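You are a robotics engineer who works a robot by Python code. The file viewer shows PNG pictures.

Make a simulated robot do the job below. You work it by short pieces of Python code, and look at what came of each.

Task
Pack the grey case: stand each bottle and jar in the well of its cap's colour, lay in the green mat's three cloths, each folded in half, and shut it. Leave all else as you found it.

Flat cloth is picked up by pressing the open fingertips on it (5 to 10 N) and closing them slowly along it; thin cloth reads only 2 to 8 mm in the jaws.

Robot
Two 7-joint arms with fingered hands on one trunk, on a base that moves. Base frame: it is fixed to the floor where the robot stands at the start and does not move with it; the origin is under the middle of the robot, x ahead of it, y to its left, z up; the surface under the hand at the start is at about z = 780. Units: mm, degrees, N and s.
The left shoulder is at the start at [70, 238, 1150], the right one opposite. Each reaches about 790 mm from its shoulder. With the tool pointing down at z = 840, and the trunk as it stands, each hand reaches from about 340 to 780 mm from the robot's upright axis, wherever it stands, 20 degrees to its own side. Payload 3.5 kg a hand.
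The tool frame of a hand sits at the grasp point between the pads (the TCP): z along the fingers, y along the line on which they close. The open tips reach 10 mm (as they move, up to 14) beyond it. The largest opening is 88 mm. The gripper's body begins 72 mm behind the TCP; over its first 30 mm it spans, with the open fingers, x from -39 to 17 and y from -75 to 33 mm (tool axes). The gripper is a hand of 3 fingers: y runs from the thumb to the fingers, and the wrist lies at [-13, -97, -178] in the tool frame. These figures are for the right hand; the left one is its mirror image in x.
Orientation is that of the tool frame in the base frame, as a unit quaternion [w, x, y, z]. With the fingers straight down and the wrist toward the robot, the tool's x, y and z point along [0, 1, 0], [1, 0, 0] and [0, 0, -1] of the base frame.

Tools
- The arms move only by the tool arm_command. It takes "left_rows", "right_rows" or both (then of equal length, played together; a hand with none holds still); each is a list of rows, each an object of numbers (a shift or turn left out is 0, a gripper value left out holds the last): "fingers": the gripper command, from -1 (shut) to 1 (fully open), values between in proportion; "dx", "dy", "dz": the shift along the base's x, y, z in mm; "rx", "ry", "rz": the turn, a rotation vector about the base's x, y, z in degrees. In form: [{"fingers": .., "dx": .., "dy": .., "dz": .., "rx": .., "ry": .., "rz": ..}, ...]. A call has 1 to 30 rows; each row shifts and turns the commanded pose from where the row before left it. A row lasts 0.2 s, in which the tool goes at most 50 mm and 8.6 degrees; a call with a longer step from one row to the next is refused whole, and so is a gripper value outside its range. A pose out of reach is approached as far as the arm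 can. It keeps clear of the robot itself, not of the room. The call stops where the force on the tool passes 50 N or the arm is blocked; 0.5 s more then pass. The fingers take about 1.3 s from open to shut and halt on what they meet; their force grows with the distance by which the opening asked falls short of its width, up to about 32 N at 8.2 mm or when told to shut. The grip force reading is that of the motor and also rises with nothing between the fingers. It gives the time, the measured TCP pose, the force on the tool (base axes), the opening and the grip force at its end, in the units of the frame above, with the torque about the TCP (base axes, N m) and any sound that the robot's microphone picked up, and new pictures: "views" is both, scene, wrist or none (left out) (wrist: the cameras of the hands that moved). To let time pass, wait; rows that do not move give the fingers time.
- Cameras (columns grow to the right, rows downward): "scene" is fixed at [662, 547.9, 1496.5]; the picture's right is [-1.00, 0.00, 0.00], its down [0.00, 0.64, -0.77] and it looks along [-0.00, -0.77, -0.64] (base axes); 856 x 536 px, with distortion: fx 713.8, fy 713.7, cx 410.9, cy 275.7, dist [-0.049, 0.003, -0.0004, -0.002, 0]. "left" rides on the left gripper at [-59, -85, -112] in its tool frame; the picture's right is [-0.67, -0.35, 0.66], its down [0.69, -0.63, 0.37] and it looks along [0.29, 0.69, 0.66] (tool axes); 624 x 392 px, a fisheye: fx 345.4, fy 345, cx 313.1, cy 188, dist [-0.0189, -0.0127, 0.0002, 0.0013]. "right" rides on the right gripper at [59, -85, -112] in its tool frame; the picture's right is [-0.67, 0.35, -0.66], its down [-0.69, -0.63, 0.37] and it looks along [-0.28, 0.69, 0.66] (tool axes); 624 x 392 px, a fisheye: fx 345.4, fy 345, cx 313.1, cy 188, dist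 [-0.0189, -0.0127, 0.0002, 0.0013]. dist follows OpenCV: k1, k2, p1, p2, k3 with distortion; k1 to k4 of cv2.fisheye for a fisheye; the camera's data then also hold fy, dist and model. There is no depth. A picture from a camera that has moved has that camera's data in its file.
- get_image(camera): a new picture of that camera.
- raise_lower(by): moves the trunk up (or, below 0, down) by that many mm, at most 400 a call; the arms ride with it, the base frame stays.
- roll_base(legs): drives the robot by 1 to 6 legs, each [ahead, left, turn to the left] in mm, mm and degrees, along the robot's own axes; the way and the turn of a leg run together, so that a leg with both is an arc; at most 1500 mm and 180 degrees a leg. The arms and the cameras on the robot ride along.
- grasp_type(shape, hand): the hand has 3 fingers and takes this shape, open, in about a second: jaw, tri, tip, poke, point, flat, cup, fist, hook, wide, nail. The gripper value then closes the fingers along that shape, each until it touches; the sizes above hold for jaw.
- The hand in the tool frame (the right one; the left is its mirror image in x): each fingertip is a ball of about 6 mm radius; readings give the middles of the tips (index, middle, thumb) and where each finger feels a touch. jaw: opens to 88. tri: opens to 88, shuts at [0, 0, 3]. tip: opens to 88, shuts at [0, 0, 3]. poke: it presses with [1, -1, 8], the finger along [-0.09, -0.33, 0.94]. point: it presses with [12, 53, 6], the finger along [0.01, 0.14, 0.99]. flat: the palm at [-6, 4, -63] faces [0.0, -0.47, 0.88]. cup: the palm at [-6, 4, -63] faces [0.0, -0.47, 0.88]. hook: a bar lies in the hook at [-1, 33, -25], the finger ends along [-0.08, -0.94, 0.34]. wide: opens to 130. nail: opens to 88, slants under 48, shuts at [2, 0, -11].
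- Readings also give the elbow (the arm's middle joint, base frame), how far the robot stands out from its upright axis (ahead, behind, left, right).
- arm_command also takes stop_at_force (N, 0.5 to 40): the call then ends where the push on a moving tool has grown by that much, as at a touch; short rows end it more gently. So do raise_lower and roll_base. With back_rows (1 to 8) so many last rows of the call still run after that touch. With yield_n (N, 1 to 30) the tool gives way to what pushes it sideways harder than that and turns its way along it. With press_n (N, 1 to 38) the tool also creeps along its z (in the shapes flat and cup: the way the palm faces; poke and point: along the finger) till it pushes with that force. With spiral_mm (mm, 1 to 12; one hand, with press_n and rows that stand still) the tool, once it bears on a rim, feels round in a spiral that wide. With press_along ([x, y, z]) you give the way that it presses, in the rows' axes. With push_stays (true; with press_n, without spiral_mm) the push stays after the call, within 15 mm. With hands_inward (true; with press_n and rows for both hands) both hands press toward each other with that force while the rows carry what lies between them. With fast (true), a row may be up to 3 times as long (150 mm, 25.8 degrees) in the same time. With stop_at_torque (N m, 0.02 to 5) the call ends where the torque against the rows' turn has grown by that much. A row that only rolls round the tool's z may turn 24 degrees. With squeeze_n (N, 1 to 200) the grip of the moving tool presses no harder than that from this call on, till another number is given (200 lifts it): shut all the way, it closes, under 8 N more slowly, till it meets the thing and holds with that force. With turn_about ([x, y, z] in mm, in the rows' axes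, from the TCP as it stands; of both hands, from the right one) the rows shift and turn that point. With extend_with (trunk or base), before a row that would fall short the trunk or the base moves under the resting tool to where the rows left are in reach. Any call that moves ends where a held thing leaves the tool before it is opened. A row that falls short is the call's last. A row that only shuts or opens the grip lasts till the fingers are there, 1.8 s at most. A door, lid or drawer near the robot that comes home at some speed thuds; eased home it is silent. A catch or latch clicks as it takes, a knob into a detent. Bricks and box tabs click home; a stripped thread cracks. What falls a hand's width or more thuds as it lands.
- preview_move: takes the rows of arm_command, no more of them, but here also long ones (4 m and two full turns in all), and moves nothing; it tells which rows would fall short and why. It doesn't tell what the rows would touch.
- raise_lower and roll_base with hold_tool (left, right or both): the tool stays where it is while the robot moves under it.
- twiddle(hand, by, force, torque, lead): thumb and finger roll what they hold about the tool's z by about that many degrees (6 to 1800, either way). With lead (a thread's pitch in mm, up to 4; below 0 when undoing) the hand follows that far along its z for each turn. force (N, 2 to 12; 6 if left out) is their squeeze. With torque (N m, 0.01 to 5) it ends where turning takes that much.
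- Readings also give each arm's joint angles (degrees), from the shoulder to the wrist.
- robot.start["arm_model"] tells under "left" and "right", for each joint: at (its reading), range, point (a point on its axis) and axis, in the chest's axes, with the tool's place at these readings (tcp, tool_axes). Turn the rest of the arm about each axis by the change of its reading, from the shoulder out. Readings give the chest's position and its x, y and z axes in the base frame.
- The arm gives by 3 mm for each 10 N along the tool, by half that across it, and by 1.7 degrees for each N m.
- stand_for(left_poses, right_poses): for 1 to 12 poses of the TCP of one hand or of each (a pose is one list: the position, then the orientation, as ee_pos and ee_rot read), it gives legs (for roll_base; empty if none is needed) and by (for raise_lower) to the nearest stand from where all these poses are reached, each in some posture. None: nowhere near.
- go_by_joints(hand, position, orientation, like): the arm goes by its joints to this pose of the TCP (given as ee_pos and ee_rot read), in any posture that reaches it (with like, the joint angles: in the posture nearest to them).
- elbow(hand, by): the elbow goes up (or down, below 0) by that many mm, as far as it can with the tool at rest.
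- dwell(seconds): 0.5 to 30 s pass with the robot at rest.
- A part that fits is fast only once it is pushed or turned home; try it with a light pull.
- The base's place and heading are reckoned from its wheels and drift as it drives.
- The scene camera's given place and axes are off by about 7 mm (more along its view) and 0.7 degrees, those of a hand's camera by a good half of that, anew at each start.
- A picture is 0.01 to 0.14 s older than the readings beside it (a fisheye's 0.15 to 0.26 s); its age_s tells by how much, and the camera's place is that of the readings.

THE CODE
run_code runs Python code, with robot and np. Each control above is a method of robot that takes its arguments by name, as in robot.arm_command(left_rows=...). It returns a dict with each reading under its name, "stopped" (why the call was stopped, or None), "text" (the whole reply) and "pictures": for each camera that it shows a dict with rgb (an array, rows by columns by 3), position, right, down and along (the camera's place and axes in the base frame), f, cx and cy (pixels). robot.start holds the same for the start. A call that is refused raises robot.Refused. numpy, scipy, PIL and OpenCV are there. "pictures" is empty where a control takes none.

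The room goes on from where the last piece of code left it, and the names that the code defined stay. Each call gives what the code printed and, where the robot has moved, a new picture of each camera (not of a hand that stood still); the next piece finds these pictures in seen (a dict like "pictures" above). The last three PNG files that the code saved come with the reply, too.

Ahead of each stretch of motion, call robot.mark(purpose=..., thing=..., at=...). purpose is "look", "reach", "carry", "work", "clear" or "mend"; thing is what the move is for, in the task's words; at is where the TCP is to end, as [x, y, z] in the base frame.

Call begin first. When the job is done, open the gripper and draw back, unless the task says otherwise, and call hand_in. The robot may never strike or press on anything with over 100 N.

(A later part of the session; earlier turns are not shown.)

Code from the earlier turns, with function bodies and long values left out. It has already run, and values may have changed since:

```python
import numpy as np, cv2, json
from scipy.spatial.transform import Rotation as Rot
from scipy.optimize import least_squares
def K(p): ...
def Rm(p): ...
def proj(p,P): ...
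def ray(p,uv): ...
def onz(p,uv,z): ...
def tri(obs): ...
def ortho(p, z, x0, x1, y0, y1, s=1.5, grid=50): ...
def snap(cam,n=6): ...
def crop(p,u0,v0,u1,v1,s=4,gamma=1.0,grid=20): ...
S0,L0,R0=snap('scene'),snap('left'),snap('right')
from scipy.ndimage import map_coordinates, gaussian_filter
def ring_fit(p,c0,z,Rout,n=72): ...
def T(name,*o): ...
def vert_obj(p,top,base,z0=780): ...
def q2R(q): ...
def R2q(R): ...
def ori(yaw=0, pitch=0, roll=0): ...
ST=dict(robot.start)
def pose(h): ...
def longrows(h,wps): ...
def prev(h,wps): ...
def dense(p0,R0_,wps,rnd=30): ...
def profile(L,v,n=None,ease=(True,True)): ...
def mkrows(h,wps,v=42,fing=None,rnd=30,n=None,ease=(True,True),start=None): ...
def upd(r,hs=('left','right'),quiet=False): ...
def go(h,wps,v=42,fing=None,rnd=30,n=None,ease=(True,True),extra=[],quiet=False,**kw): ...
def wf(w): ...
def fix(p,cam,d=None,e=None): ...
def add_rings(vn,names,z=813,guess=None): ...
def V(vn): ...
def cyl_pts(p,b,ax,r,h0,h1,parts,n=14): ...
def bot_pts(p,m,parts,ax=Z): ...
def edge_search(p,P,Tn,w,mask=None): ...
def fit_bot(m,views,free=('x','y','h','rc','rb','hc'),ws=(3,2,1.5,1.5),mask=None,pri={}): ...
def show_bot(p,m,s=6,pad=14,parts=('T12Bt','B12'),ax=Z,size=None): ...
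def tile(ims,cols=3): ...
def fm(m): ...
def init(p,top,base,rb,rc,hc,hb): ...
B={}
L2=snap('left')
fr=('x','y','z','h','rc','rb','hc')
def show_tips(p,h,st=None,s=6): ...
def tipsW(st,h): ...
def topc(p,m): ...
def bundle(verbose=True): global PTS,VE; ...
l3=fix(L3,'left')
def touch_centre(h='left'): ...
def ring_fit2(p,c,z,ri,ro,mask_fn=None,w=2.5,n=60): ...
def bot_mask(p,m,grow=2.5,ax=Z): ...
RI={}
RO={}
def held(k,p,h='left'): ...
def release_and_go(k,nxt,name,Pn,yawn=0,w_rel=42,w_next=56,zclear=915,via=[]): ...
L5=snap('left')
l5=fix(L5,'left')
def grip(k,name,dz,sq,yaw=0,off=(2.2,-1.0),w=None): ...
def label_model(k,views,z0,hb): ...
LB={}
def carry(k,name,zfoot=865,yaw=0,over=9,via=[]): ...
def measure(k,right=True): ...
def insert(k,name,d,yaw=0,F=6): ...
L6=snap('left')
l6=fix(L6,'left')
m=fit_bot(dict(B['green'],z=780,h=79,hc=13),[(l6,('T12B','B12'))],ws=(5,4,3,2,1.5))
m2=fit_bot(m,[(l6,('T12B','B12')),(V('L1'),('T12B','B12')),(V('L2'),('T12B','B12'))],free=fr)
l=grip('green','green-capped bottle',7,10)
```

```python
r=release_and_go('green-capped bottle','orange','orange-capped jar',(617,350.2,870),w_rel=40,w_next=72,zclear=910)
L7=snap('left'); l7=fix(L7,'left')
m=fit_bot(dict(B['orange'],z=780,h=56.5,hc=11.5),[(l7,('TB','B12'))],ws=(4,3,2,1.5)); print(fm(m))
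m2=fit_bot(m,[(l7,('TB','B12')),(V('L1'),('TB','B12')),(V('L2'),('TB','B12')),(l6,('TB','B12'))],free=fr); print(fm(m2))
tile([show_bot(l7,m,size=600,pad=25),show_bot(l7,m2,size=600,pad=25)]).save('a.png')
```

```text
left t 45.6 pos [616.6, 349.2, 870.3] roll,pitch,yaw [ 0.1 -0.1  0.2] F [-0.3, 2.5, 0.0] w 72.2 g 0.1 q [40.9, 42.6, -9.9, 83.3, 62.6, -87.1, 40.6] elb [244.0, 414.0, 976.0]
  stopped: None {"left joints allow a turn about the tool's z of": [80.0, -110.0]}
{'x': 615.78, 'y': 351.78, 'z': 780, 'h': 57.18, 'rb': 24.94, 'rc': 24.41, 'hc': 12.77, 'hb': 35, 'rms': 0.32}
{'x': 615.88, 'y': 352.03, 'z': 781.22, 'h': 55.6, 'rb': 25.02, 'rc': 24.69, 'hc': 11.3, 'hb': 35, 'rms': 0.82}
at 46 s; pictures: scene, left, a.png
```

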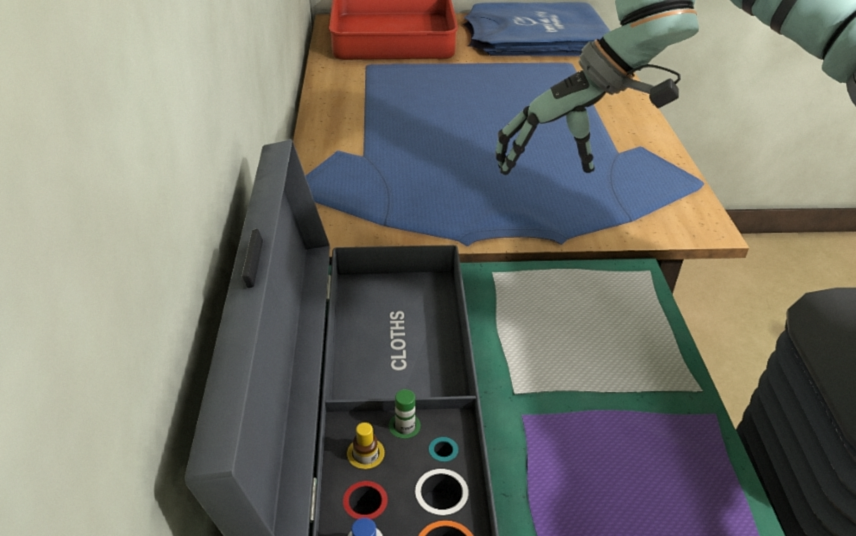

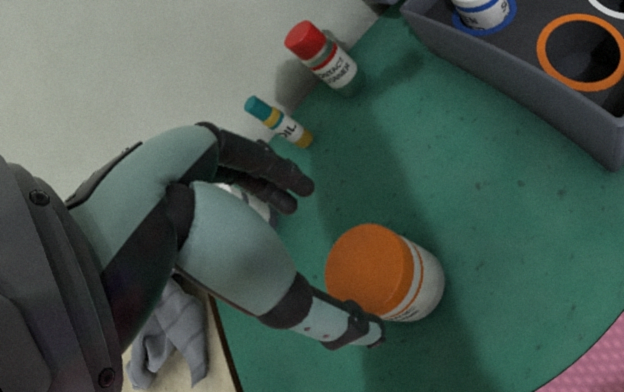

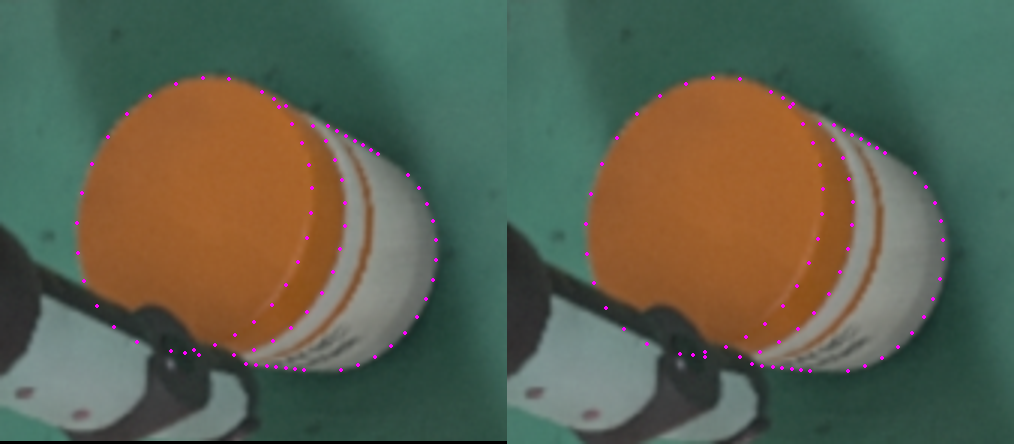

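```python
B['orange']=m
l=grip('orange','orange-capped jar',5.0,14,off=(1.5,-0.7),w=66)
show_bot(l,B['orange'],size=600,pad=40).save('g.png')
if 40<ST['left_width']<52 and ST['left_gripper_force']>6:
    carry('orange','orange-capped jar',zfoot=860)
    d=measure('orange')
```

```text
left t 48.2 pos [616.5, 350.7, 831.6] roll,pitch,yaw [ 0.1 -0.1  0.2] F [-0.4, 1.8, -0.8] w 40.7 g 14.1 q [38.7, 40.8, -11.1, 80.0, 58.6, -80.3, 37.0] elb [237.0, 408.0, 964.0]
  stopped: None {'left_touch': [[-4.4, 19.4, 2.9], [8.7, 20.2, 2.2], [-0.1, -27.8, 3.5]], "left joints allow a turn about the tool's z of": [70.0, -110.0]}
tips [[-4.5, 23.2, 3.2], [10.8, 24.1, 2.5], [-1.2, -30.9, 2.7]]
centre [ 3.58319609 -3.66858595 24.41088031]
left t 51.0 pos [624.1, 168.1, 878.0] roll,pitch,yaw [-0.2 -0.1 -0. ] F [-0.9, 1.4, 0.2] w 40.3 g 14.4 q [51.1, 27.7, -23.9, 86.4, 52.9, -98.2, 64.2] elb [294.0, 329.0, 969.0]
  stopped: None {'left_touch': [[-3.3, 18.9, 2.9], [8.7, 20.3, 3.1], [0.0, -28.1, 3.5]], "left joints allow a turn about the tool's z of": [100.0, -100.0]}
pred [623.38 168.89 826.39]
left  foot [6.2258e+02 1.7034e+02 8.2639e+02 2.0000e-01]
left  ring (array([623.52150873, 169.77812348]), 53, 0.46441581674839266) [623.17 168.79 816.83]
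right foot [6.2265e+02 1.7035e+02 3.6000e-01]
right ring (array([623.32223454, 168.61768476]), 63, 0.24968938750330893)
shift [ 0.95 -0.56]
at 51 s; pictures: scene, left, g.png, a.png
```

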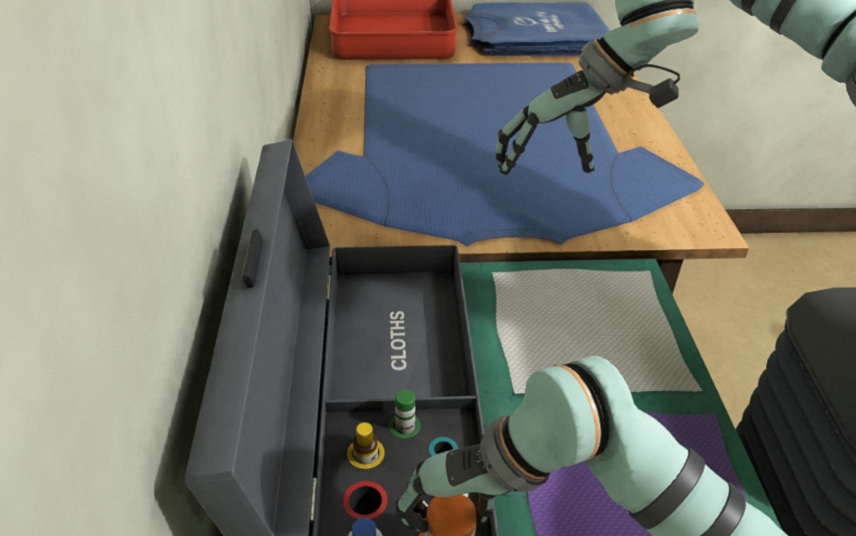

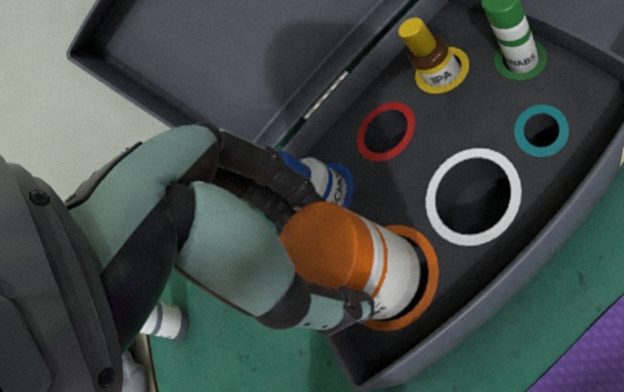

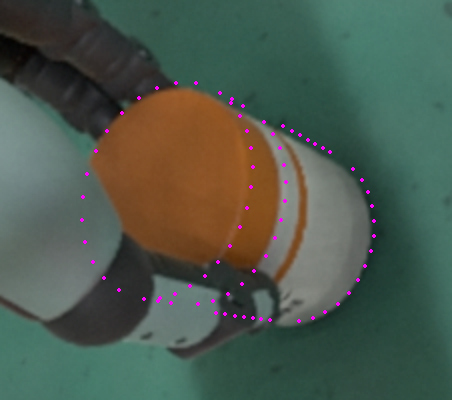

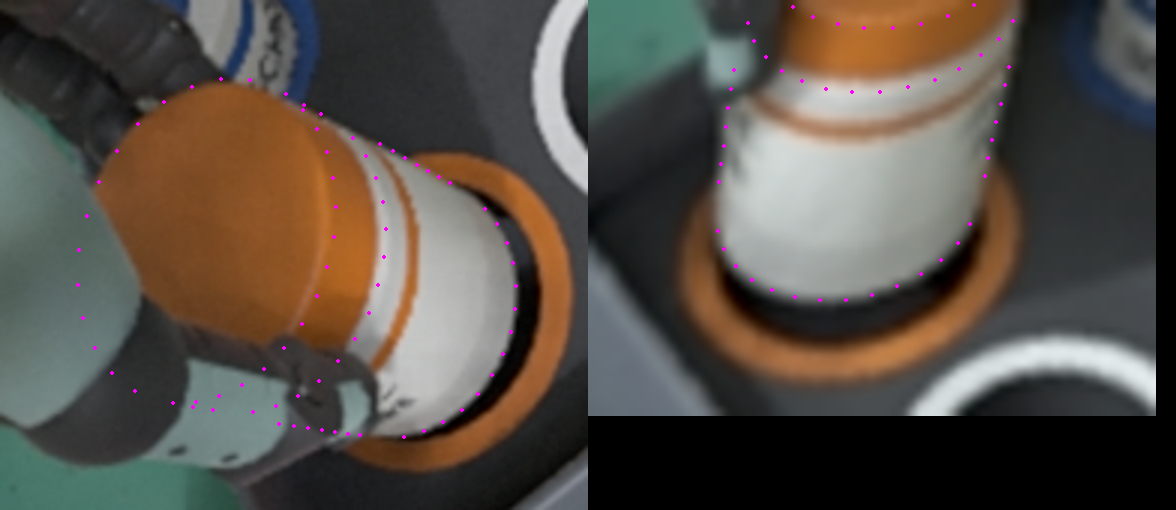

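```python
def hand_mask(p,h='left'):
    # rough mask of thumb and palm in the hand camera
    mk=np.zeros(p['rgb'].shape[:2],np.uint8); P,R=pose(h); tp=np.array(ST[h+'_fingertips'])
    def seg(a,b,ra,rb):
        for t in np.linspace(0,1,14):
            X=P+R.apply(np.array(a)*(1-t)+np.array(b)*t); uv=proj(p,X)[0]; rad=(ra*(1-t)+rb*t)/np.linalg.norm(X-p['position'])*p['f']
            cv2.circle(mk,(int(uv[0]),int(uv[1])),int(rad),1,-1)
    th=tp[2]; seg(th,(0,th[1]-8,-20),9,11); seg((0,th[1]-8,-20),(0,-30,-62),11,19)
    return mk
def fit5(k,views,m,ws=(3,2,1.5),zs=1.5):
    x=np.array([m['x'],m['y'],m['z'],0,0.]); x0=x.copy()
    def mod(x):
        ax=np.array([x[3]/57.3,x[4]/57.3,1]); return dict(m,x=x[0],y=x[1],z=x[2]),ax/np.linalg.norm(ax)
    for w in ws:
        mm,ax=mod(x); ed=[edge_search(p,*bot_pts(p,mm,pa,ax),w,mk) for p,pa,mk in views]
        def f(x):
            mm,ax=mod(x); return np.concatenate([((proj(p,bot_pts(p,mm,pa,ax)[0])-E)*nn).sum(1)*Wt for (p,pa,mk),(E,nn,Wt) in zip(views,ed)]+[[(x[2]-x0[2])/zs*.5],x[3:]/10])
        r=least_squares(f,x,loss='soft_l1',f_scale=.3); x=r.x
    return x,mod(x),float(np.sqrt(np.mean(r.fun**2)))
def measure2(k,cap='TB',right=True):
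    l=fix(snap('left'),'left'); rr=fix(snap('right'),'right'); m0=held(k,l); print('pred',np.round([m0['x'],m0['y'],m0['z']],2)); dz=0
    mk=dict(m0)
    if k in LB: dz,rb,hb=LB[k]; m0=dict(m0,z=m0['z']+dz,rb=rb,hb=hb,h=m0['h']-dz)
    cams=[l,rr] if right else [l]
    for p in cams:   # shift each camera so that it sees the ring at its mapped place
        c,n,e=ring_fit2(p,PTS[k],PTS[k][2],RI[k],RO[k],bot_mask(p,mk)); print('ring off',(c-PTS[k][:2]).round(2),n,round(e,2))
        if n>25: p['position']=p['position']-np.r_[c-PTS[k][:2],0]
    m1=fit_bot(m0,[(l,('','B'))],free=('x','y'),ws=(5,3,2,1.5)); print('left only foot shift',(PTS[k][:2]-[m1['x'],m1['y']]).round(2))
    views=[(l,(cap,'B12'),hand_mask(l))]+([(rr,('','B12'),None)] if right else [])
    x,(mm,ax),e=fit5(k,views,m1); foot=x[:3]-ax*dz
    print('foot',foot.round(2),'tilt deg (top toward x,y)',x[3:].round(2),'rms',round(e,2),'shift',(PTS[k][:2]-foot[:2]).round(2))
    tile([show_bot(p,mm,size=600,pad=20,ax=ax) for p in cams]).save('a.png'); return foot,ax
foot,ax=measure2('orange')
```

```text
pred [623.38 168.89 826.39]
ring off [0.3  1.16] 48 0.46
ring off [ 0.17 -0.19] 64 0.35
left only foot shift [ 0.9  -0.39]
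foot [621.78 168.76 827.44] tilt deg (top toward x,y) [-0.1   1.45] rms 0.31 shift [1.39 0.03]
at 51 s; pictures: a.png
```

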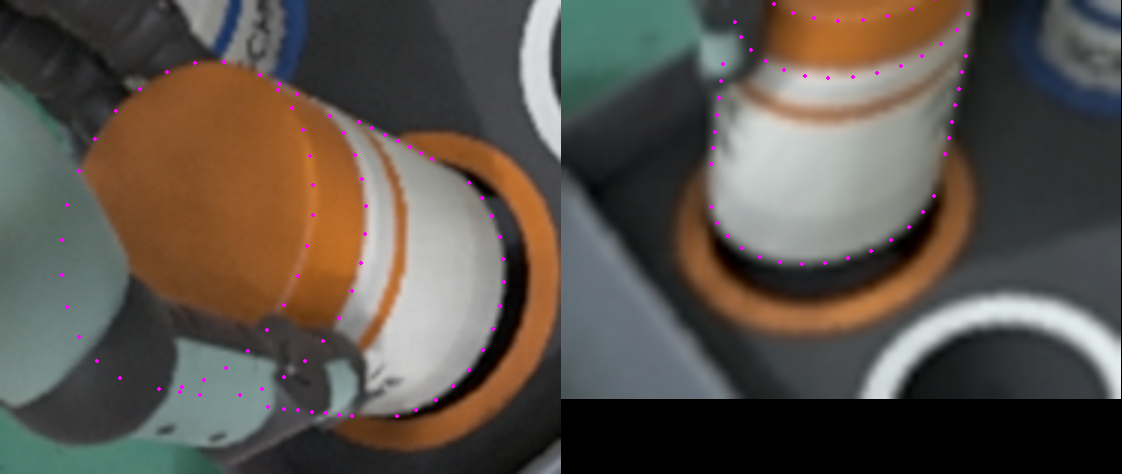

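```python
z=insert('orange','orange-capped jar',(1.3,-0.3))
print(ST['left_fingertips'],ST.get('left_touch'))
```

```text
stopped: stopped in row 11 (left hand): the force pos [625.1, 167.4, 836.4] F [0.6, -0.7, -0.1] w 40.3 foot z 784.8
[[-4.2, 22.3, 3.6], [9.1, 22.8, 3.1], [-0.5, -31.8, 3.2]] [[-3.1, 19.7, 3.1], [7.7, 20.6, 3.8], [0.1, -27.8, 2.2]]
at 54 s; pictures: scene, left
```

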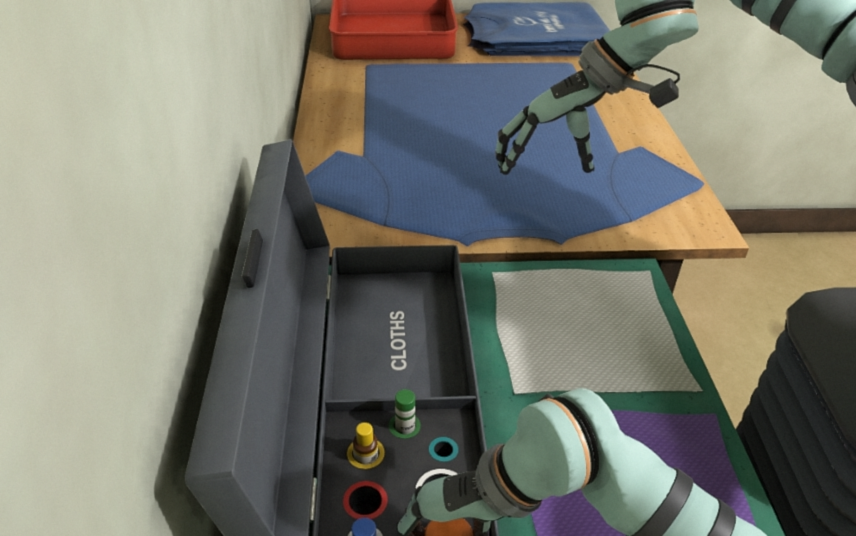

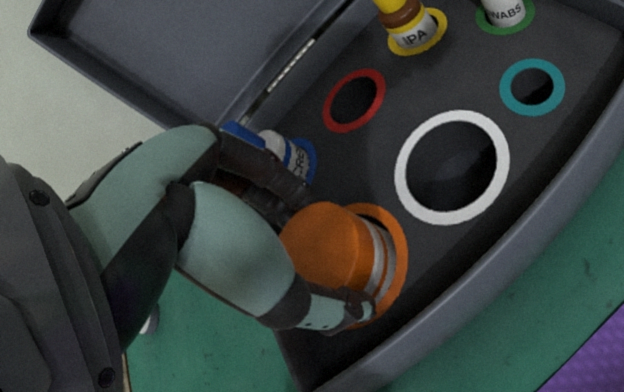

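```python
s0=V('S0'); l0=V('L0'); l1=V('L1'); l2=V('L2')
# shadow of the red cap, seen in several left views
tile([crop(L0,270,130,350,210,6,.7,10),crop(L5,220,50,310,140,6,.7,10),crop(L2,230,30,380,140,5,.7,10),crop(L7,240,0,400,130,5,.7,10)],2).save('a.png')
m=fit_bot(dict(B['red'],y=287),[(l1,('T12B','12')),(l5,('T12B','12')),(l7,('T12B','12'))],free=('x','y','h','rc','rb','hc')); print('red',fm(m)); B['red']=m
m=fit_bot(dict(B['white'],x=759,y=444.5),[(l1,('T','12')),(l2,('T','12')),(l6,('T','12')),(l3,('T','12'))],free=('x','y','h','rc','rb')); print('white',fm(m)); B['white']=m
m=fit_bot(dict(B['teal'],z=780),[(l1,('T12B','B12')),(l2,('T12B','B12')),(l6,('T12B','B12')),(l7,('T12B','B12'))]); print('teal',fm(m)); B['teal']=m
for n,P in [('white',(759,442,831)),('teal',(801,358,847)),('red',(814,285,848))]:
    for yaw in(0,20,40,-30):
        print(n,yaw,prev('left',[((625,167,910),ori(0)),((P[0],P[1],P[2]+75),ori(yaw)),(P,ori(yaw))]).split('\n')[0][:230])
for P in [[(759,442,831),(759,442,910),(801,358,847),(801,358,940),(814,285,848),(814,285,940),(622,45,850),(709,112,940)]]:
    print(robot.stand_for(left_poses=[list(p)+R2q(ori(0)) for p in P])['text'])
```

```text
red {'x': 806.44, 'y': 286.1, 'z': 780.0, 'h': 80.44, 'rb': 16.26, 'rc': 14.86, 'hc': 20.24, 'hb': 45, 'rms': 0.49}
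white {'x': 758.3, 'y': 444.24, 'z': 780.0, 'h': 56.56, 'rb': 21.59, 'rc': 21.07, 'hc': 12.0, 'hb': 35, 'rms': 0.66}
teal {'x': 799.61, 'y': 359.07, 'z': 780, 'h': 73.7, 'rb': 8.87, 'rc': 7.56, 'hc': 20.0, 'hb': 48, 'rms': 0.7}
white 0 left hand would fall short: row 2, 3 (row 2: the arm is stretched; short by 59.0 mm and 0.0 degrees; the last pose is in reach with the trunk moved by -200.0 mm; with extend_with the robot looks for a place from which the rows are
white 20 left hand would fall short: row 2, 3 (row 2: the arm is stretched; short by 48.0 mm and 3.0 degrees; the last pose is in reach with the trunk moved by -200.0 mm; with extend_with the robot looks for a place from which the rows are
white 40 left hand would fall short: row 2, 3 (row 2: the arm is stretched; short by 51.0 mm and 7.0 degrees; the last pose is in reach with the trunk moved by -200.0 mm; with extend_with the robot looks for a place from which the rows are
white -30 left hand would fall short: row 2, 3 (row 2: the arm is stretched; short by 89.0 mm and 8.0 degrees; the last pose is in reach with the trunk moved by -200.0 mm; with extend_with the robot looks for a place from which the rows are
teal 0 left hand would fall short: row 2, 3 (row 2: the arm is stretched; short by 71.0 mm and 0.0 degrees; the last pose is in reach with the trunk moved by -150.0 mm; with extend_with the robot looks for a place from which the rows are
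teal 20 left hand would fall short: row 2, 3 (row 2: the arm is stretched; short by 66.0 mm and 5.0 degrees; the last pose is in reach with the trunk moved by -150.0 mm; with extend_with the robot looks for a place from which the rows are
teal 40 left hand would fall short: row 2, 3 (row 2: the arm is stretched; short by 72.0 mm and 11.0 degrees; the last pose is in reach with the trunk moved by -150.0 mm; with extend_with the robot looks for a place from which the rows ar
teal -30 left hand would fall short: row 2, 3 (row 2: the arm is stretched; short by 91.0 mm and 10.0 degrees; the last pose is in reach with the trunk moved by -200.0 mm; with extend_with the robot looks for a place from which the rows ar
red 0 left hand would fall short: row 2, 3 (row 2: the arm is stretched; short by 66.0 mm and 0.0 degrees; the last pose is in reach with the trunk moved by -150.0 mm; with extend_with the robot looks for a place from which the rows are
red 20 left hand would fall short: row 2, 3 (row 2: the arm is stretched; short by 65.0 mm and 6.0 degrees; the last pose is in reach with the trunk moved by -150.0 mm; with extend_with the robot looks for a place from which the rows are
red 40 left hand would fall short: row 2, 3 (row 2: the arm is stretched; short by 70.0 mm and 12.0 degrees; the last pose is in reach with the trunk moved by -150.0 mm; with extend_with the robot looks for a place from which the rows ar
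red -30 left hand would fall short: row 2, 3 (row 2: the arm is stretched; short by 79.0 mm and 11.0 degrees; the last pose is in reach with the trunk moved by -200.0 mm; with extend_with the robot looks for a place from which the rows ar
legs: [[150.0, 0.0, 0.0]]
by: -100.0
at 54 s; pictures: scene, a.png
```

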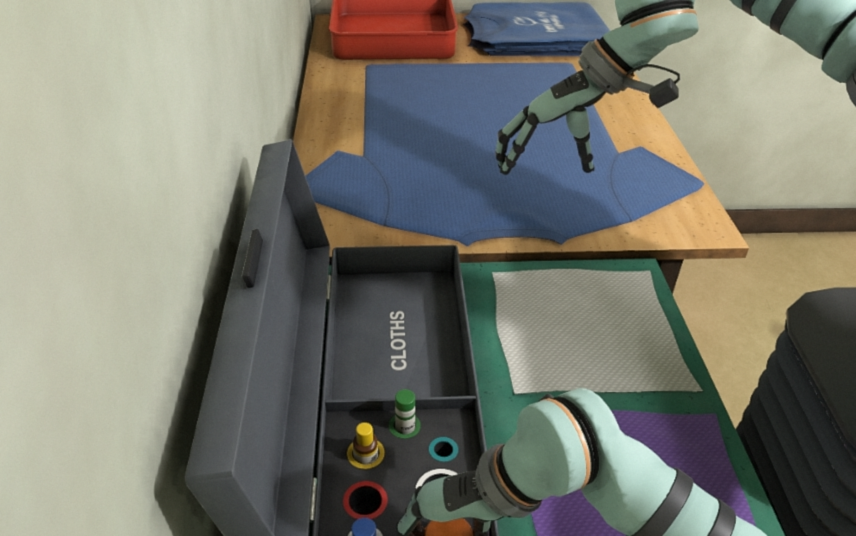

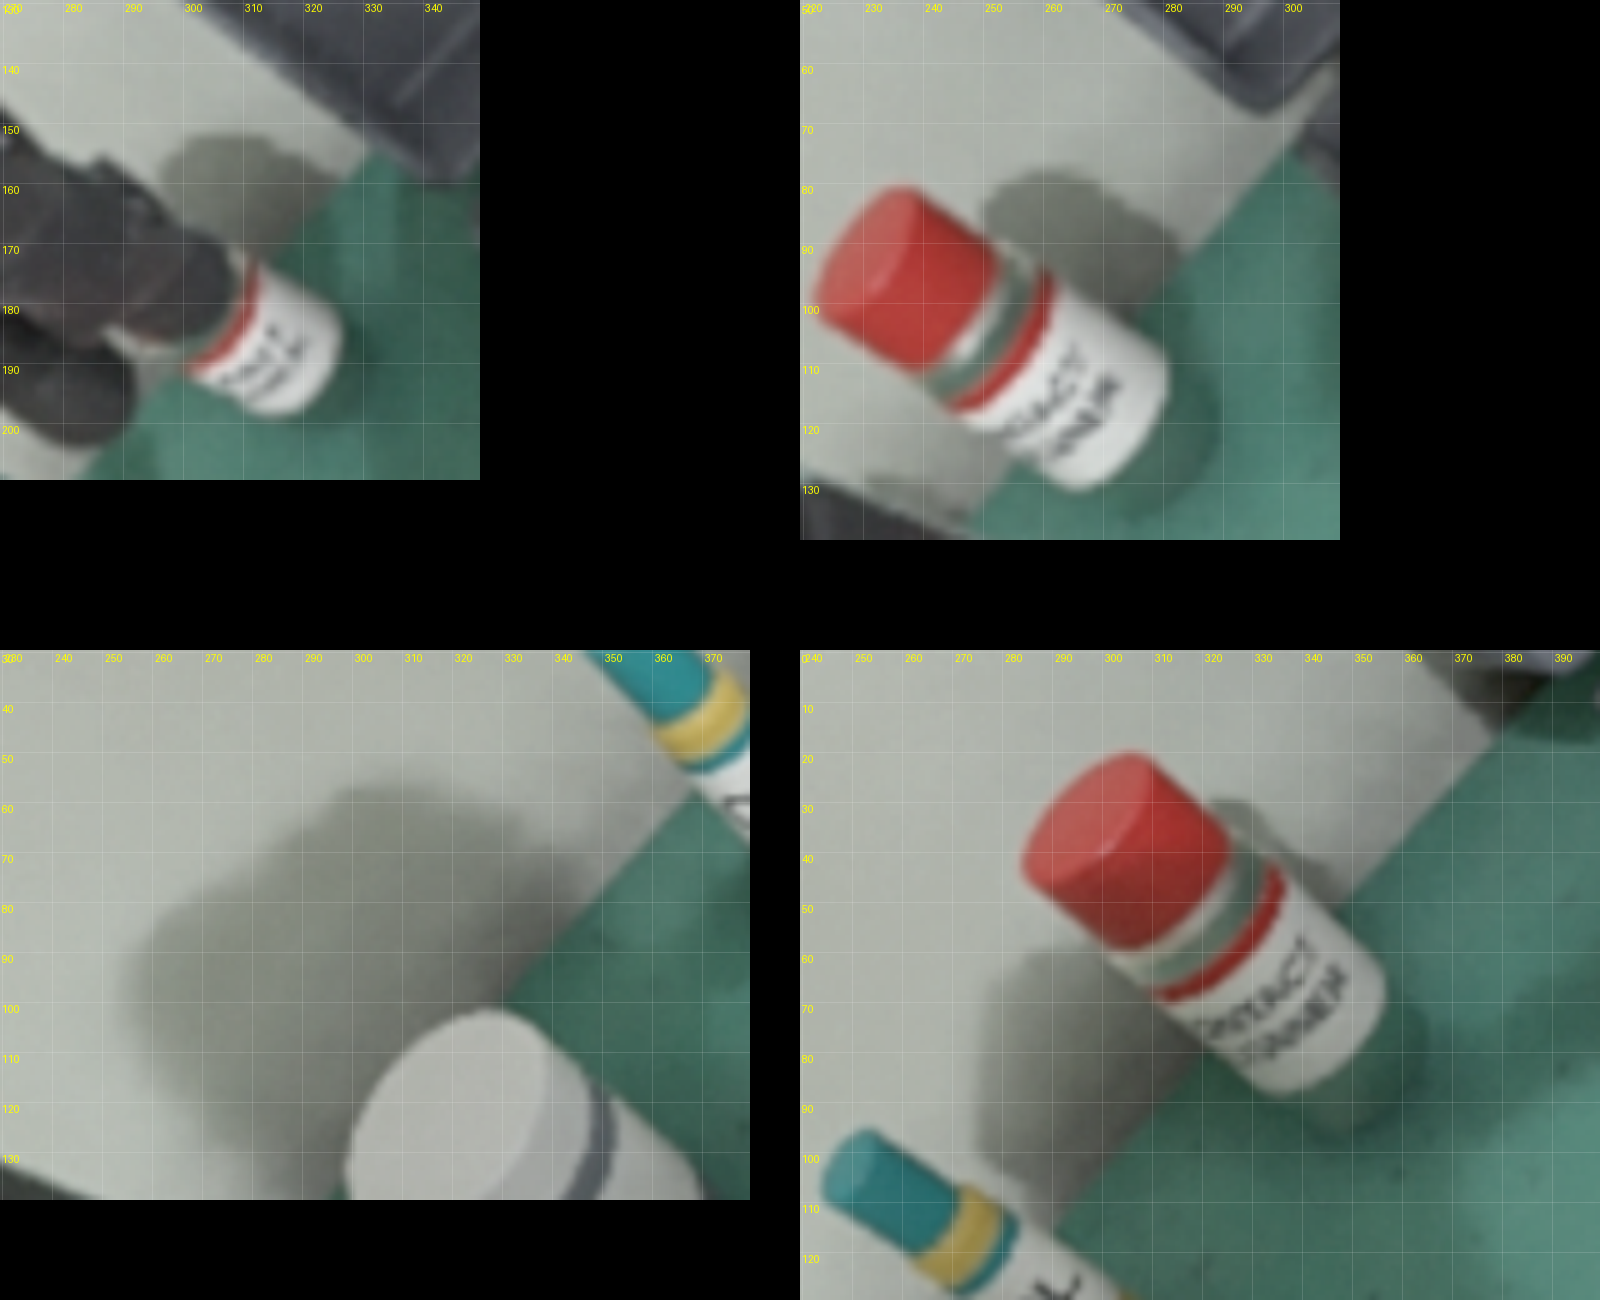

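```python
print('wall pt',tri([(l0,(313.5,152.5)),(l5,(263,78)),(l7,(323,29.5))]))
S1=snap('scene'); s1=fix(S1,'scene')
for n,uv in dict(wood_corner=(748,249),wood_front_far=(660,108),mat_fr=(656,259),mat_f2=(760,470),mat_f3=(783,535)).items(): print(n,onz(s1,uv,780).round(0))
for n,uv in dict(top_far=(806,293),top_front=(787,318),front1=(762,375),front2=(738,428)).items():
    r_=ray(s1,uv)[0]; o=s1['position']
    print(n,[(y,(o+r_*(y-o[1])/r_[1]).round(0)[[0,2]].tolist()) for y in(-200,-150,-100,-50,0)])
print('skirting',onz(s1,(760,233),0).round(0),'leg',onz(s1,(676,290),600).round(0))
crop(S1,620,180,856,536,3,.5,20).save('a.png')
crop(S0,620,180,856,536,3,.5,20).save('b.png')
```

```text
wall pt (array([859.44457054, 259.99255933, 813.83477424]), [array([-3.5, -0.1]), array([0.9, 0.5]), array([ 4.3, -0.5])])
wood_corner [ 100. -382.  780.]
wood_front_far [ 114. -885.  780.]
mat_fr [ 263. -353.  780.]
mat_f2 [240.  50. 780.]
mat_f3 [245. 136. 780.]
top_far [(-200, [102.0, 843.0]), (-150, [139.0, 887.0]), (-100, [177.0, 931.0]), (-50, [215.0, 975.0]), (0, [252.0, 1019.0])]
top_front [(-200, [112.0, 795.0]), (-150, [149.0, 842.0]), (-100, [186.0, 889.0]), (-50, [223.0, 937.0]), (0, [260.0, 984.0])]
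front1 [(-200, [109.0, 671.0]), (-150, [146.0, 727.0]), (-100, [183.0, 783.0]), (-50, [220.0, 838.0]), (0, [257.0, 894.0])]
front2 [(-200, [106.0, 539.0]), (-150, [144.0, 603.0]), (-100, [181.0, 668.0]), (-50, [218.0, 732.0]), (0, [255.0, 797.0])]
skirting [ -586. -1480.     0.] leg [ 149. -483.  600.]
at 54 s; pictures: a.png, b.png
```

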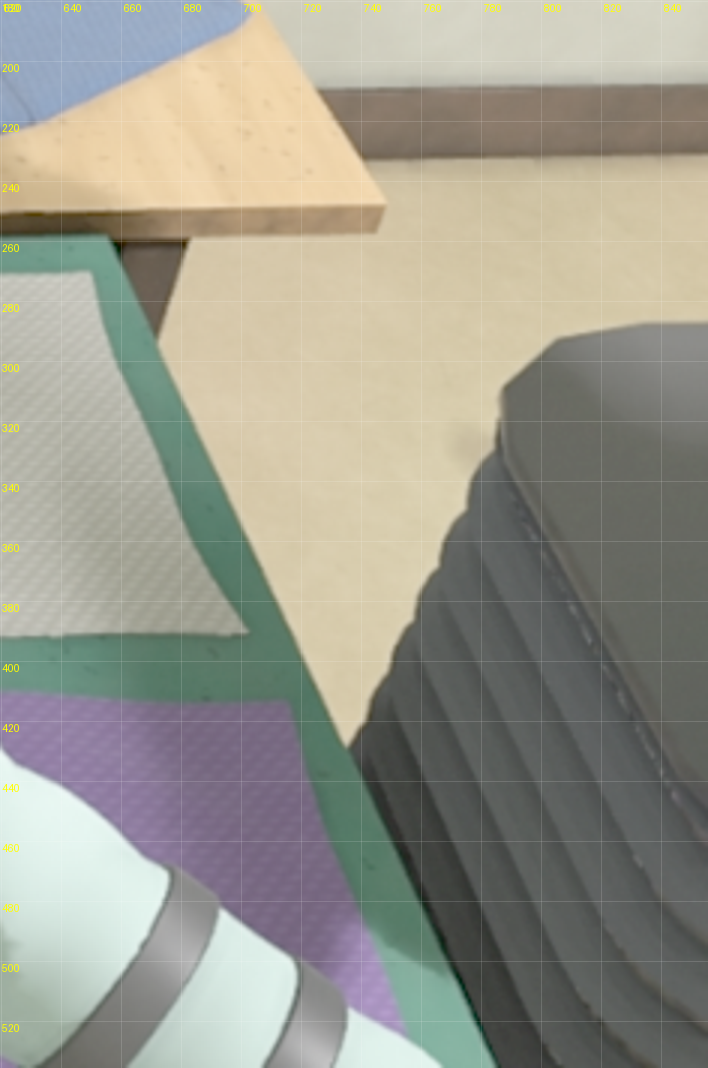

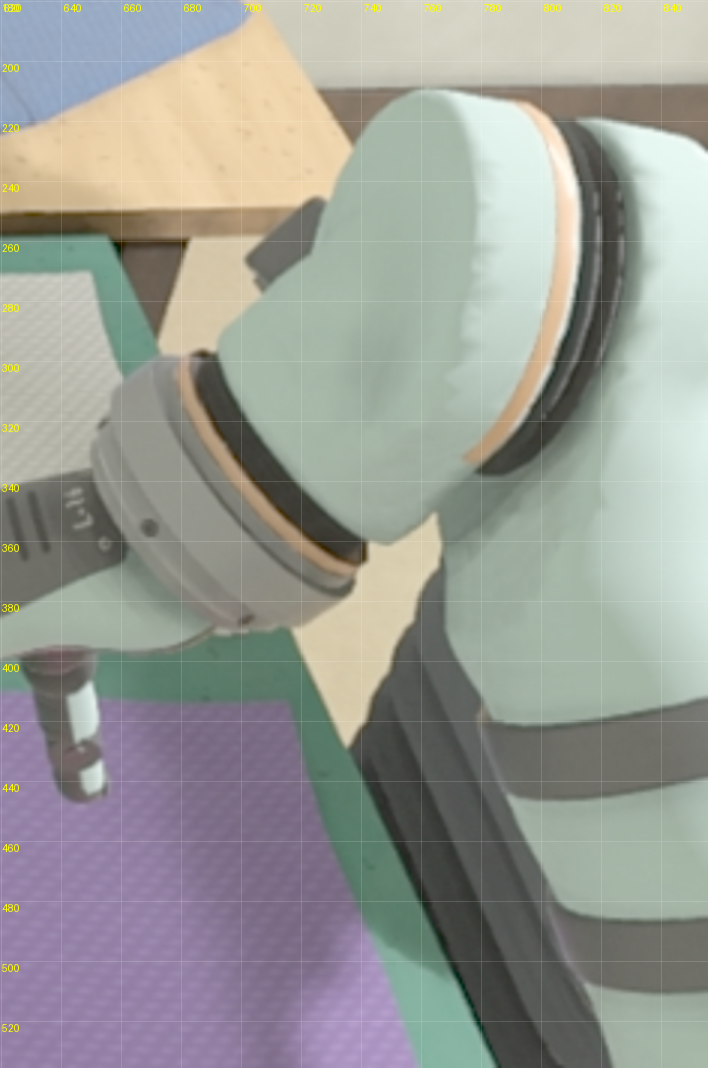

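```python
def prev_from(h,wps,base):
    bx,by,bh=base; cx,cy,ch=ST['robot x, y, heading']; Rz=Rot.from_euler('z',ch-bh,degrees=True)
    w2=[(Rz.apply(np.array(P,float)-[bx,by,0])+[cx,cy,0],Rz*Q) for P,Q in wps]
    t=prev(h,w2).split('\n')[0]
    import re
    if 'every row' in t: return 'ok'
    m=re.search(r'row ([\d, ]+) \(row (\d+): ([^;]+); short by ([\d.]+) mm and ([\d.]+)',t)
    return f'[{m.group(1)}|{m.group(3)[:22]}|{m.group(4)}/{m.group(5)}]' if m else t[:150]
items={'white':((758,442,831),(626,99,835),20),'teal':((800,357,847),(622,43,851),0),'red':((807,284,850),(709,110,855),0)}
for base in[(70,60,0),(80,60,0),(90,60,0),(70,100,0),(80,100,0),(60,80,-5),(50,80,-8),(60,100,-8)]:
    out=[]
    for k,(P,Wl,yaw) in items.items():
        out.append(k+':'+prev_from('left',[((625,167,910),ori(0)),((P[0],P[1],P[2]+60),ori(yaw)),(P,ori(yaw)),((P[0],P[1],P[2]+90),ori(yaw)),((Wl[0],Wl[1],P[2]+90),ori(0)),(Wl,ori(0))],base))
    print(base,out)
```

```text
(70, 60, 0) ['white:ok', 'teal:ok', 'red:ok']
(80, 60, 0) ['white:ok', 'teal:ok', 'red:ok']
(90, 60, 0) ['white:ok', 'teal:ok', 'red:ok']
(70, 100, 0) ['white:ok', 'teal:ok', 'red:ok']
(80, 100, 0) ['white:ok', 'teal:ok', 'red:ok']
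(60, 80, -5) ['white:ok', 'teal:ok', 'red:ok']
(50, 80, -8) ['white:ok', 'teal:ok', 'red:ok']
(60, 100, -8) ['white:ok', 'teal:ok', 'red:ok']
at 54 s; pictures: scene
```

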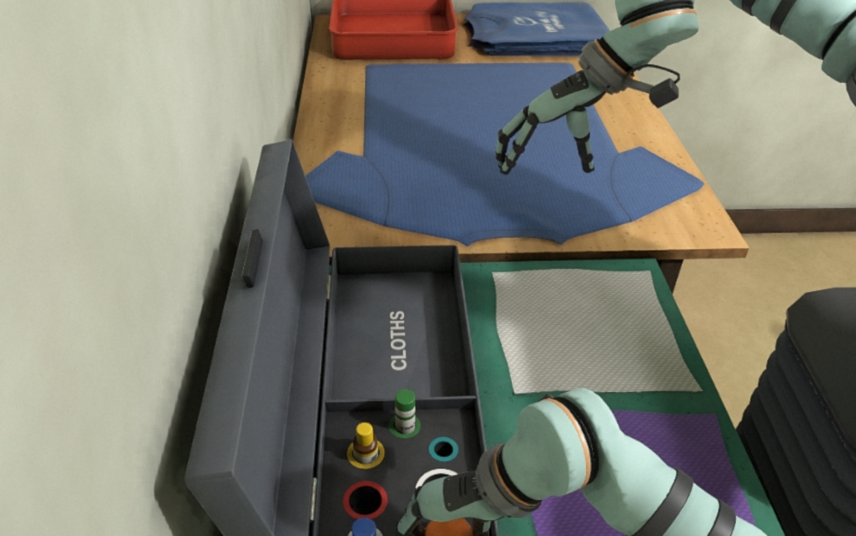

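```python
for base in[(40,60,0),(50,60,0),(60,60,0),(45,100,0),(55,100,0),(30,80,-5),(40,80,-5)]:
    out=[]
    for k,(P,Wl,yaw) in items.items():
        out.append(k+':'+prev_from('left',[((625,167,910),ori(0)),((P[0],P[1],P[2]+60),ori(yaw)),(P,ori(yaw)),((P[0],P[1],P[2]+90),ori(yaw)),((Wl[0],Wl[1],P[2]+90),ori(0)),(Wl,ori(0))],base))
    print(base,out)
```

```text
(40, 60, 0) ['white:ok', 'teal:[2, 3, 4|the arm is stretched|9.0/0.0]', 'red:[2, 3, 4|the arm is stretched|10.0/0.0]']
(50, 60, 0) ['white:ok', 'teal:[3|the arm is stretched|30.0/0.0]', 'red:[3|the arm is stretched|40.0/0.0]']
(60, 60, 0) ['white:ok', 'teal:ok', 'red:ok']
(45, 100, 0) ['white:ok', 'teal:[3|the arm is stretched|40.0/0.0]', 'red:[2, 3, 4|the arm is stretched|6.0/0.0]']
(55, 100, 0) ['white:ok', 'teal:ok', 'red:[3|the arm is stretched|20.0/0.0]']
(30, 80, -5) ['white:ok', 'teal:[3|the arm is stretched|20.0/0.0]', 'red:[3|the arm is stretched|40.0/0.0]']
(40, 80, -5) ['white:ok', 'teal:ok', 'red:ok']
at 54 s; pictures: scene
```

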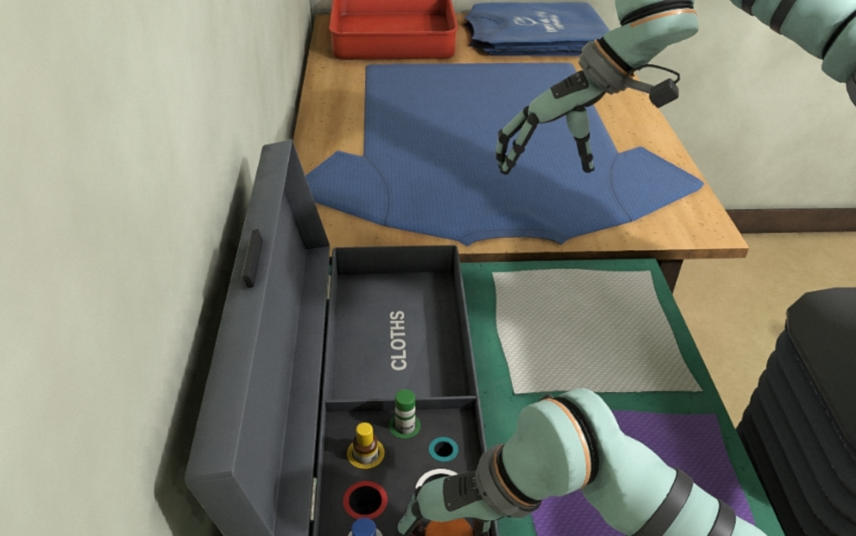

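```python
P,R=pose('left')
robot.mark(purpose='clear',thing='orange-capped jar',at=[float(P[0]),float(P[1]),910.])
upd(robot.arm_command(left_rows=[dict(fingers=wf(58))]),('left',))
r=go('left',[((P[0],P[1],890),R),((P[0]-5,P[1]+25,915),R)],rnd=15)
Sa=snap('scene'); basea=np.array(ST['robot x, y, heading'])
robot.mark(purpose='reach',thing='white-capped jar',at=[758.,442.,831.])
r=upd(robot.roll_base(legs=[[45,40,0]])); print(r['robot x, y, heading'])
Sb=snap('scene')
tile([crop(Sa,700,250,856,460,4,.5,10),crop(Sb,660,250,856,460,4,.5,10)]).save('a.png')
```

```text
left t 56.1 pos [625.3, 166.6, 835.3] roll,pitch,yaw [-0.2 -0.1 -0. ] F [0.8, 0.2, -1.0] w 57.7 g 0.0 q [48.7, 26.5, -26.3, 82.4, 47.6, -89.9, 61.4] elb [285.0, 326.0, 956.0]
  stopped: None {'left_mean force': [0.71, -0.22, -0.6], 'right_mean force': [0.17, -0.65, -0.03], "left joints allow a turn about the tool's z of": [90.0, -90.0]}
left t 57.3 pos [620.0, 193.1, 915.2] roll,pitch,yaw [-0.2 -0.1 -0. ] F [-0.3, 0.6, -1.4] w 57.7 g 0.1 q [51.7, 30.5, -19.5, 90.2, 59.0, -105.0, 64.4] elb [296.0, 343.0, 979.0]
  stopped: None {"left joints allow a turn about the tool's z of": [100.0, -110.0]}
left t 58.9 pos [666.4, 233.6, 914.6] roll,pitch,yaw [-0.4 -0.2 -0. ] F [0.2, -0.6, -1.7] w 57.7 g 0.1 q [51.7, 30.5, -19.5, 90.3, 59.0, -105.1, 64.5] elb [341.0, 383.0, 978.0]
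right t 58.9 pos [546.4, -145.6, 1055.4] roll,pitch,yaw [-0.1 -0.1 -0.2] F [-0.7, 2.2, 2.3] w 87.7 g 0.1 q [99.2, 75.5, -75.4, 122.2, -135.9, 89.0, -132.3] elb [311.0, -413.0, 1243.0]
  stopped: None {}
[45.8, 40.5, -0.3]
at 59 s; pictures: scene, right, left, a.png
```

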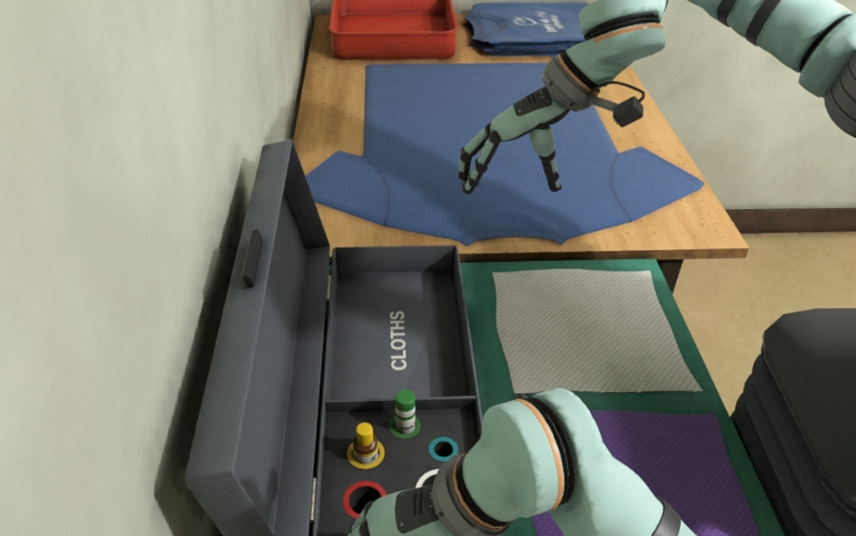

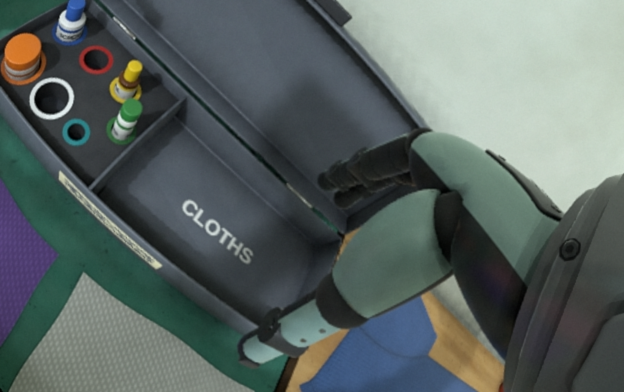

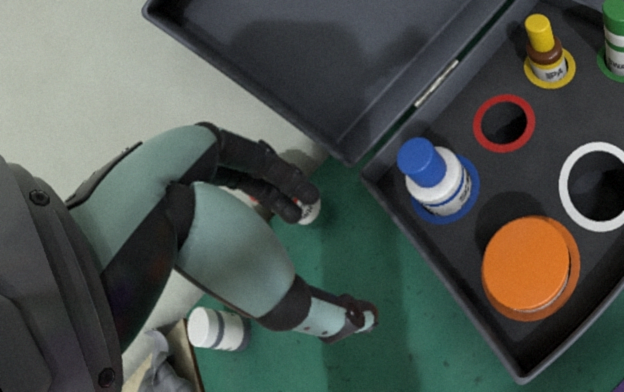

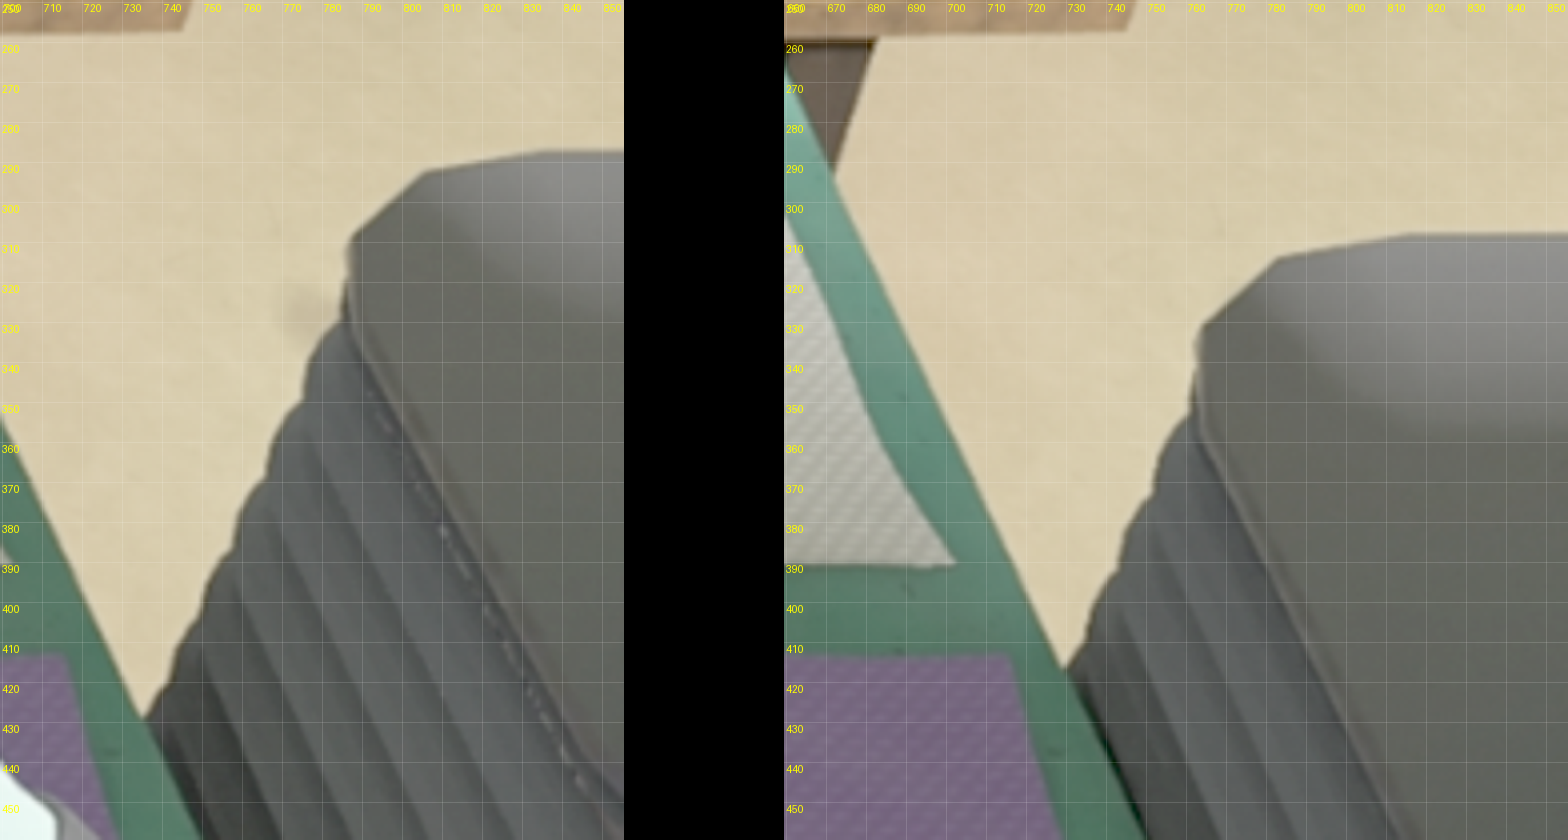

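```python
sa=fix(Sa,'scene'); bx,by,bh=ST['robot x, y, heading']
def moved(p,b0,b1):
    Rz=Rot.from_euler('z',b0[2]-b1[2],degrees=True); q=dict(p)
    q['position']=Rz.apply(p['position']-[b1[0],b1[1],0])+[b0[0],b0[1],0]
    for k in('right','down','along'): q[k]=Rz.apply(p[k])
    return q
sb=moved(sa,basea,ST['robot x, y, heading'])
for a,b in(((805.5,292.5),(782.5,314)),((787,308.5),(763.5,331)),((775,349.5),(751.5,373)),((766,368.5),(742.5,392.5)),((834.5,287),(814,308))):
    X,e=tri([(sa,a),(sb,b)]); print(X.round(0),e)
l8=fix(snap('left'),'left'); r8=fix(snap('right'),'right')
for k in('red','white','teal'):
    print(k,[ (ring_fit2(p,PTS[k],PTS[k][2],RI[k],RO[k],w=5)[0]-PTS[k][:2]).round(1) for p in((l8,r8) if k!='teal' else (r8,))])
```

```text
[ 173. -107.  927.] [array([-0.2, -0.2]), array([0.2, 0.2])]
[196. -94. 911.] [array([0., 0.]), array([-0. , -0.1])]
[200. -76. 857.] [array([0.1, 0.1]), array([-0.1, -0.1])]
[206. -68. 830.] [array([0.1, 0.2]), array([-0.1, -0.2])]
[ 118. -134.  912.] [array([-0., -0.]), array([0., 0.])]
red [array([-0.3, -0.5]), array([0.4, 0.4])]
white [array([-0.7, -0.5]), array([-0.2,  0.2])]
teal [array([-0.3,  0. ])]
at 59 s; pictures: none, as the robot has not moved
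```

```python
def prof(p,base,ys=np.arange(20,110,2.)):
    # grey level against slope (x-offset per depth) for lines along the robot's y
    sl=np.arange(.52,.80,.0003); out=[]
    o=p['position']; 
    for y in ys:
        P=np.c_[o[0]-sl*700,np.full(len(sl),y),np.full(len(sl),o[2]-700)]
        P[:,0]+=-np.radians(base[2])*(y-o[1])
        uv=proj(p,P); g=map_coordinates(p['rgb'].astype(float).mean(2),[uv[:,1],uv[:,0]],order=1,cval=np.nan); out.append(g)
    return sl,np.nanmean(out,0)
import matplotlib; matplotlib.use('Agg'); import matplotlib.pyplot as plt
sb0=fix(Sb,'scene')
fig,axs=plt.subplots(2,1,figsize=(14,8))
for ax_,(p,b,ys) in zip(axs,((sa,basea,np.arange(-40,40,2.)),(sb0,ST['robot x, y, heading'],np.arange(0,80,2.)))):
    s_,g=prof(p,b,ys); ax_.plot(s_,g); ax_.grid(); ax_.set_xticks(np.arange(.52,.8,.01))
fig.savefig('a.png',dpi=100)
crop(Sb,700,380,856,536,6,.4,10).save('b.png')
for uv in((729,417),(749,460),(783,535)): print(onz(sb0,uv,780).round(1))
print(ST['text'][-400:])
```

```text
Traceback (most recent call last):
  File "code35", line 11, in <module>
    import matplotlib; matplotlib.use('Agg'); import matplotlib.pyplot as plt
    ^^^^^^^^^^^^^^^^^
ModuleNotFoundError: No module named 'matplotlib'
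at 59 s; pictures: none, as the robot has not moved
```

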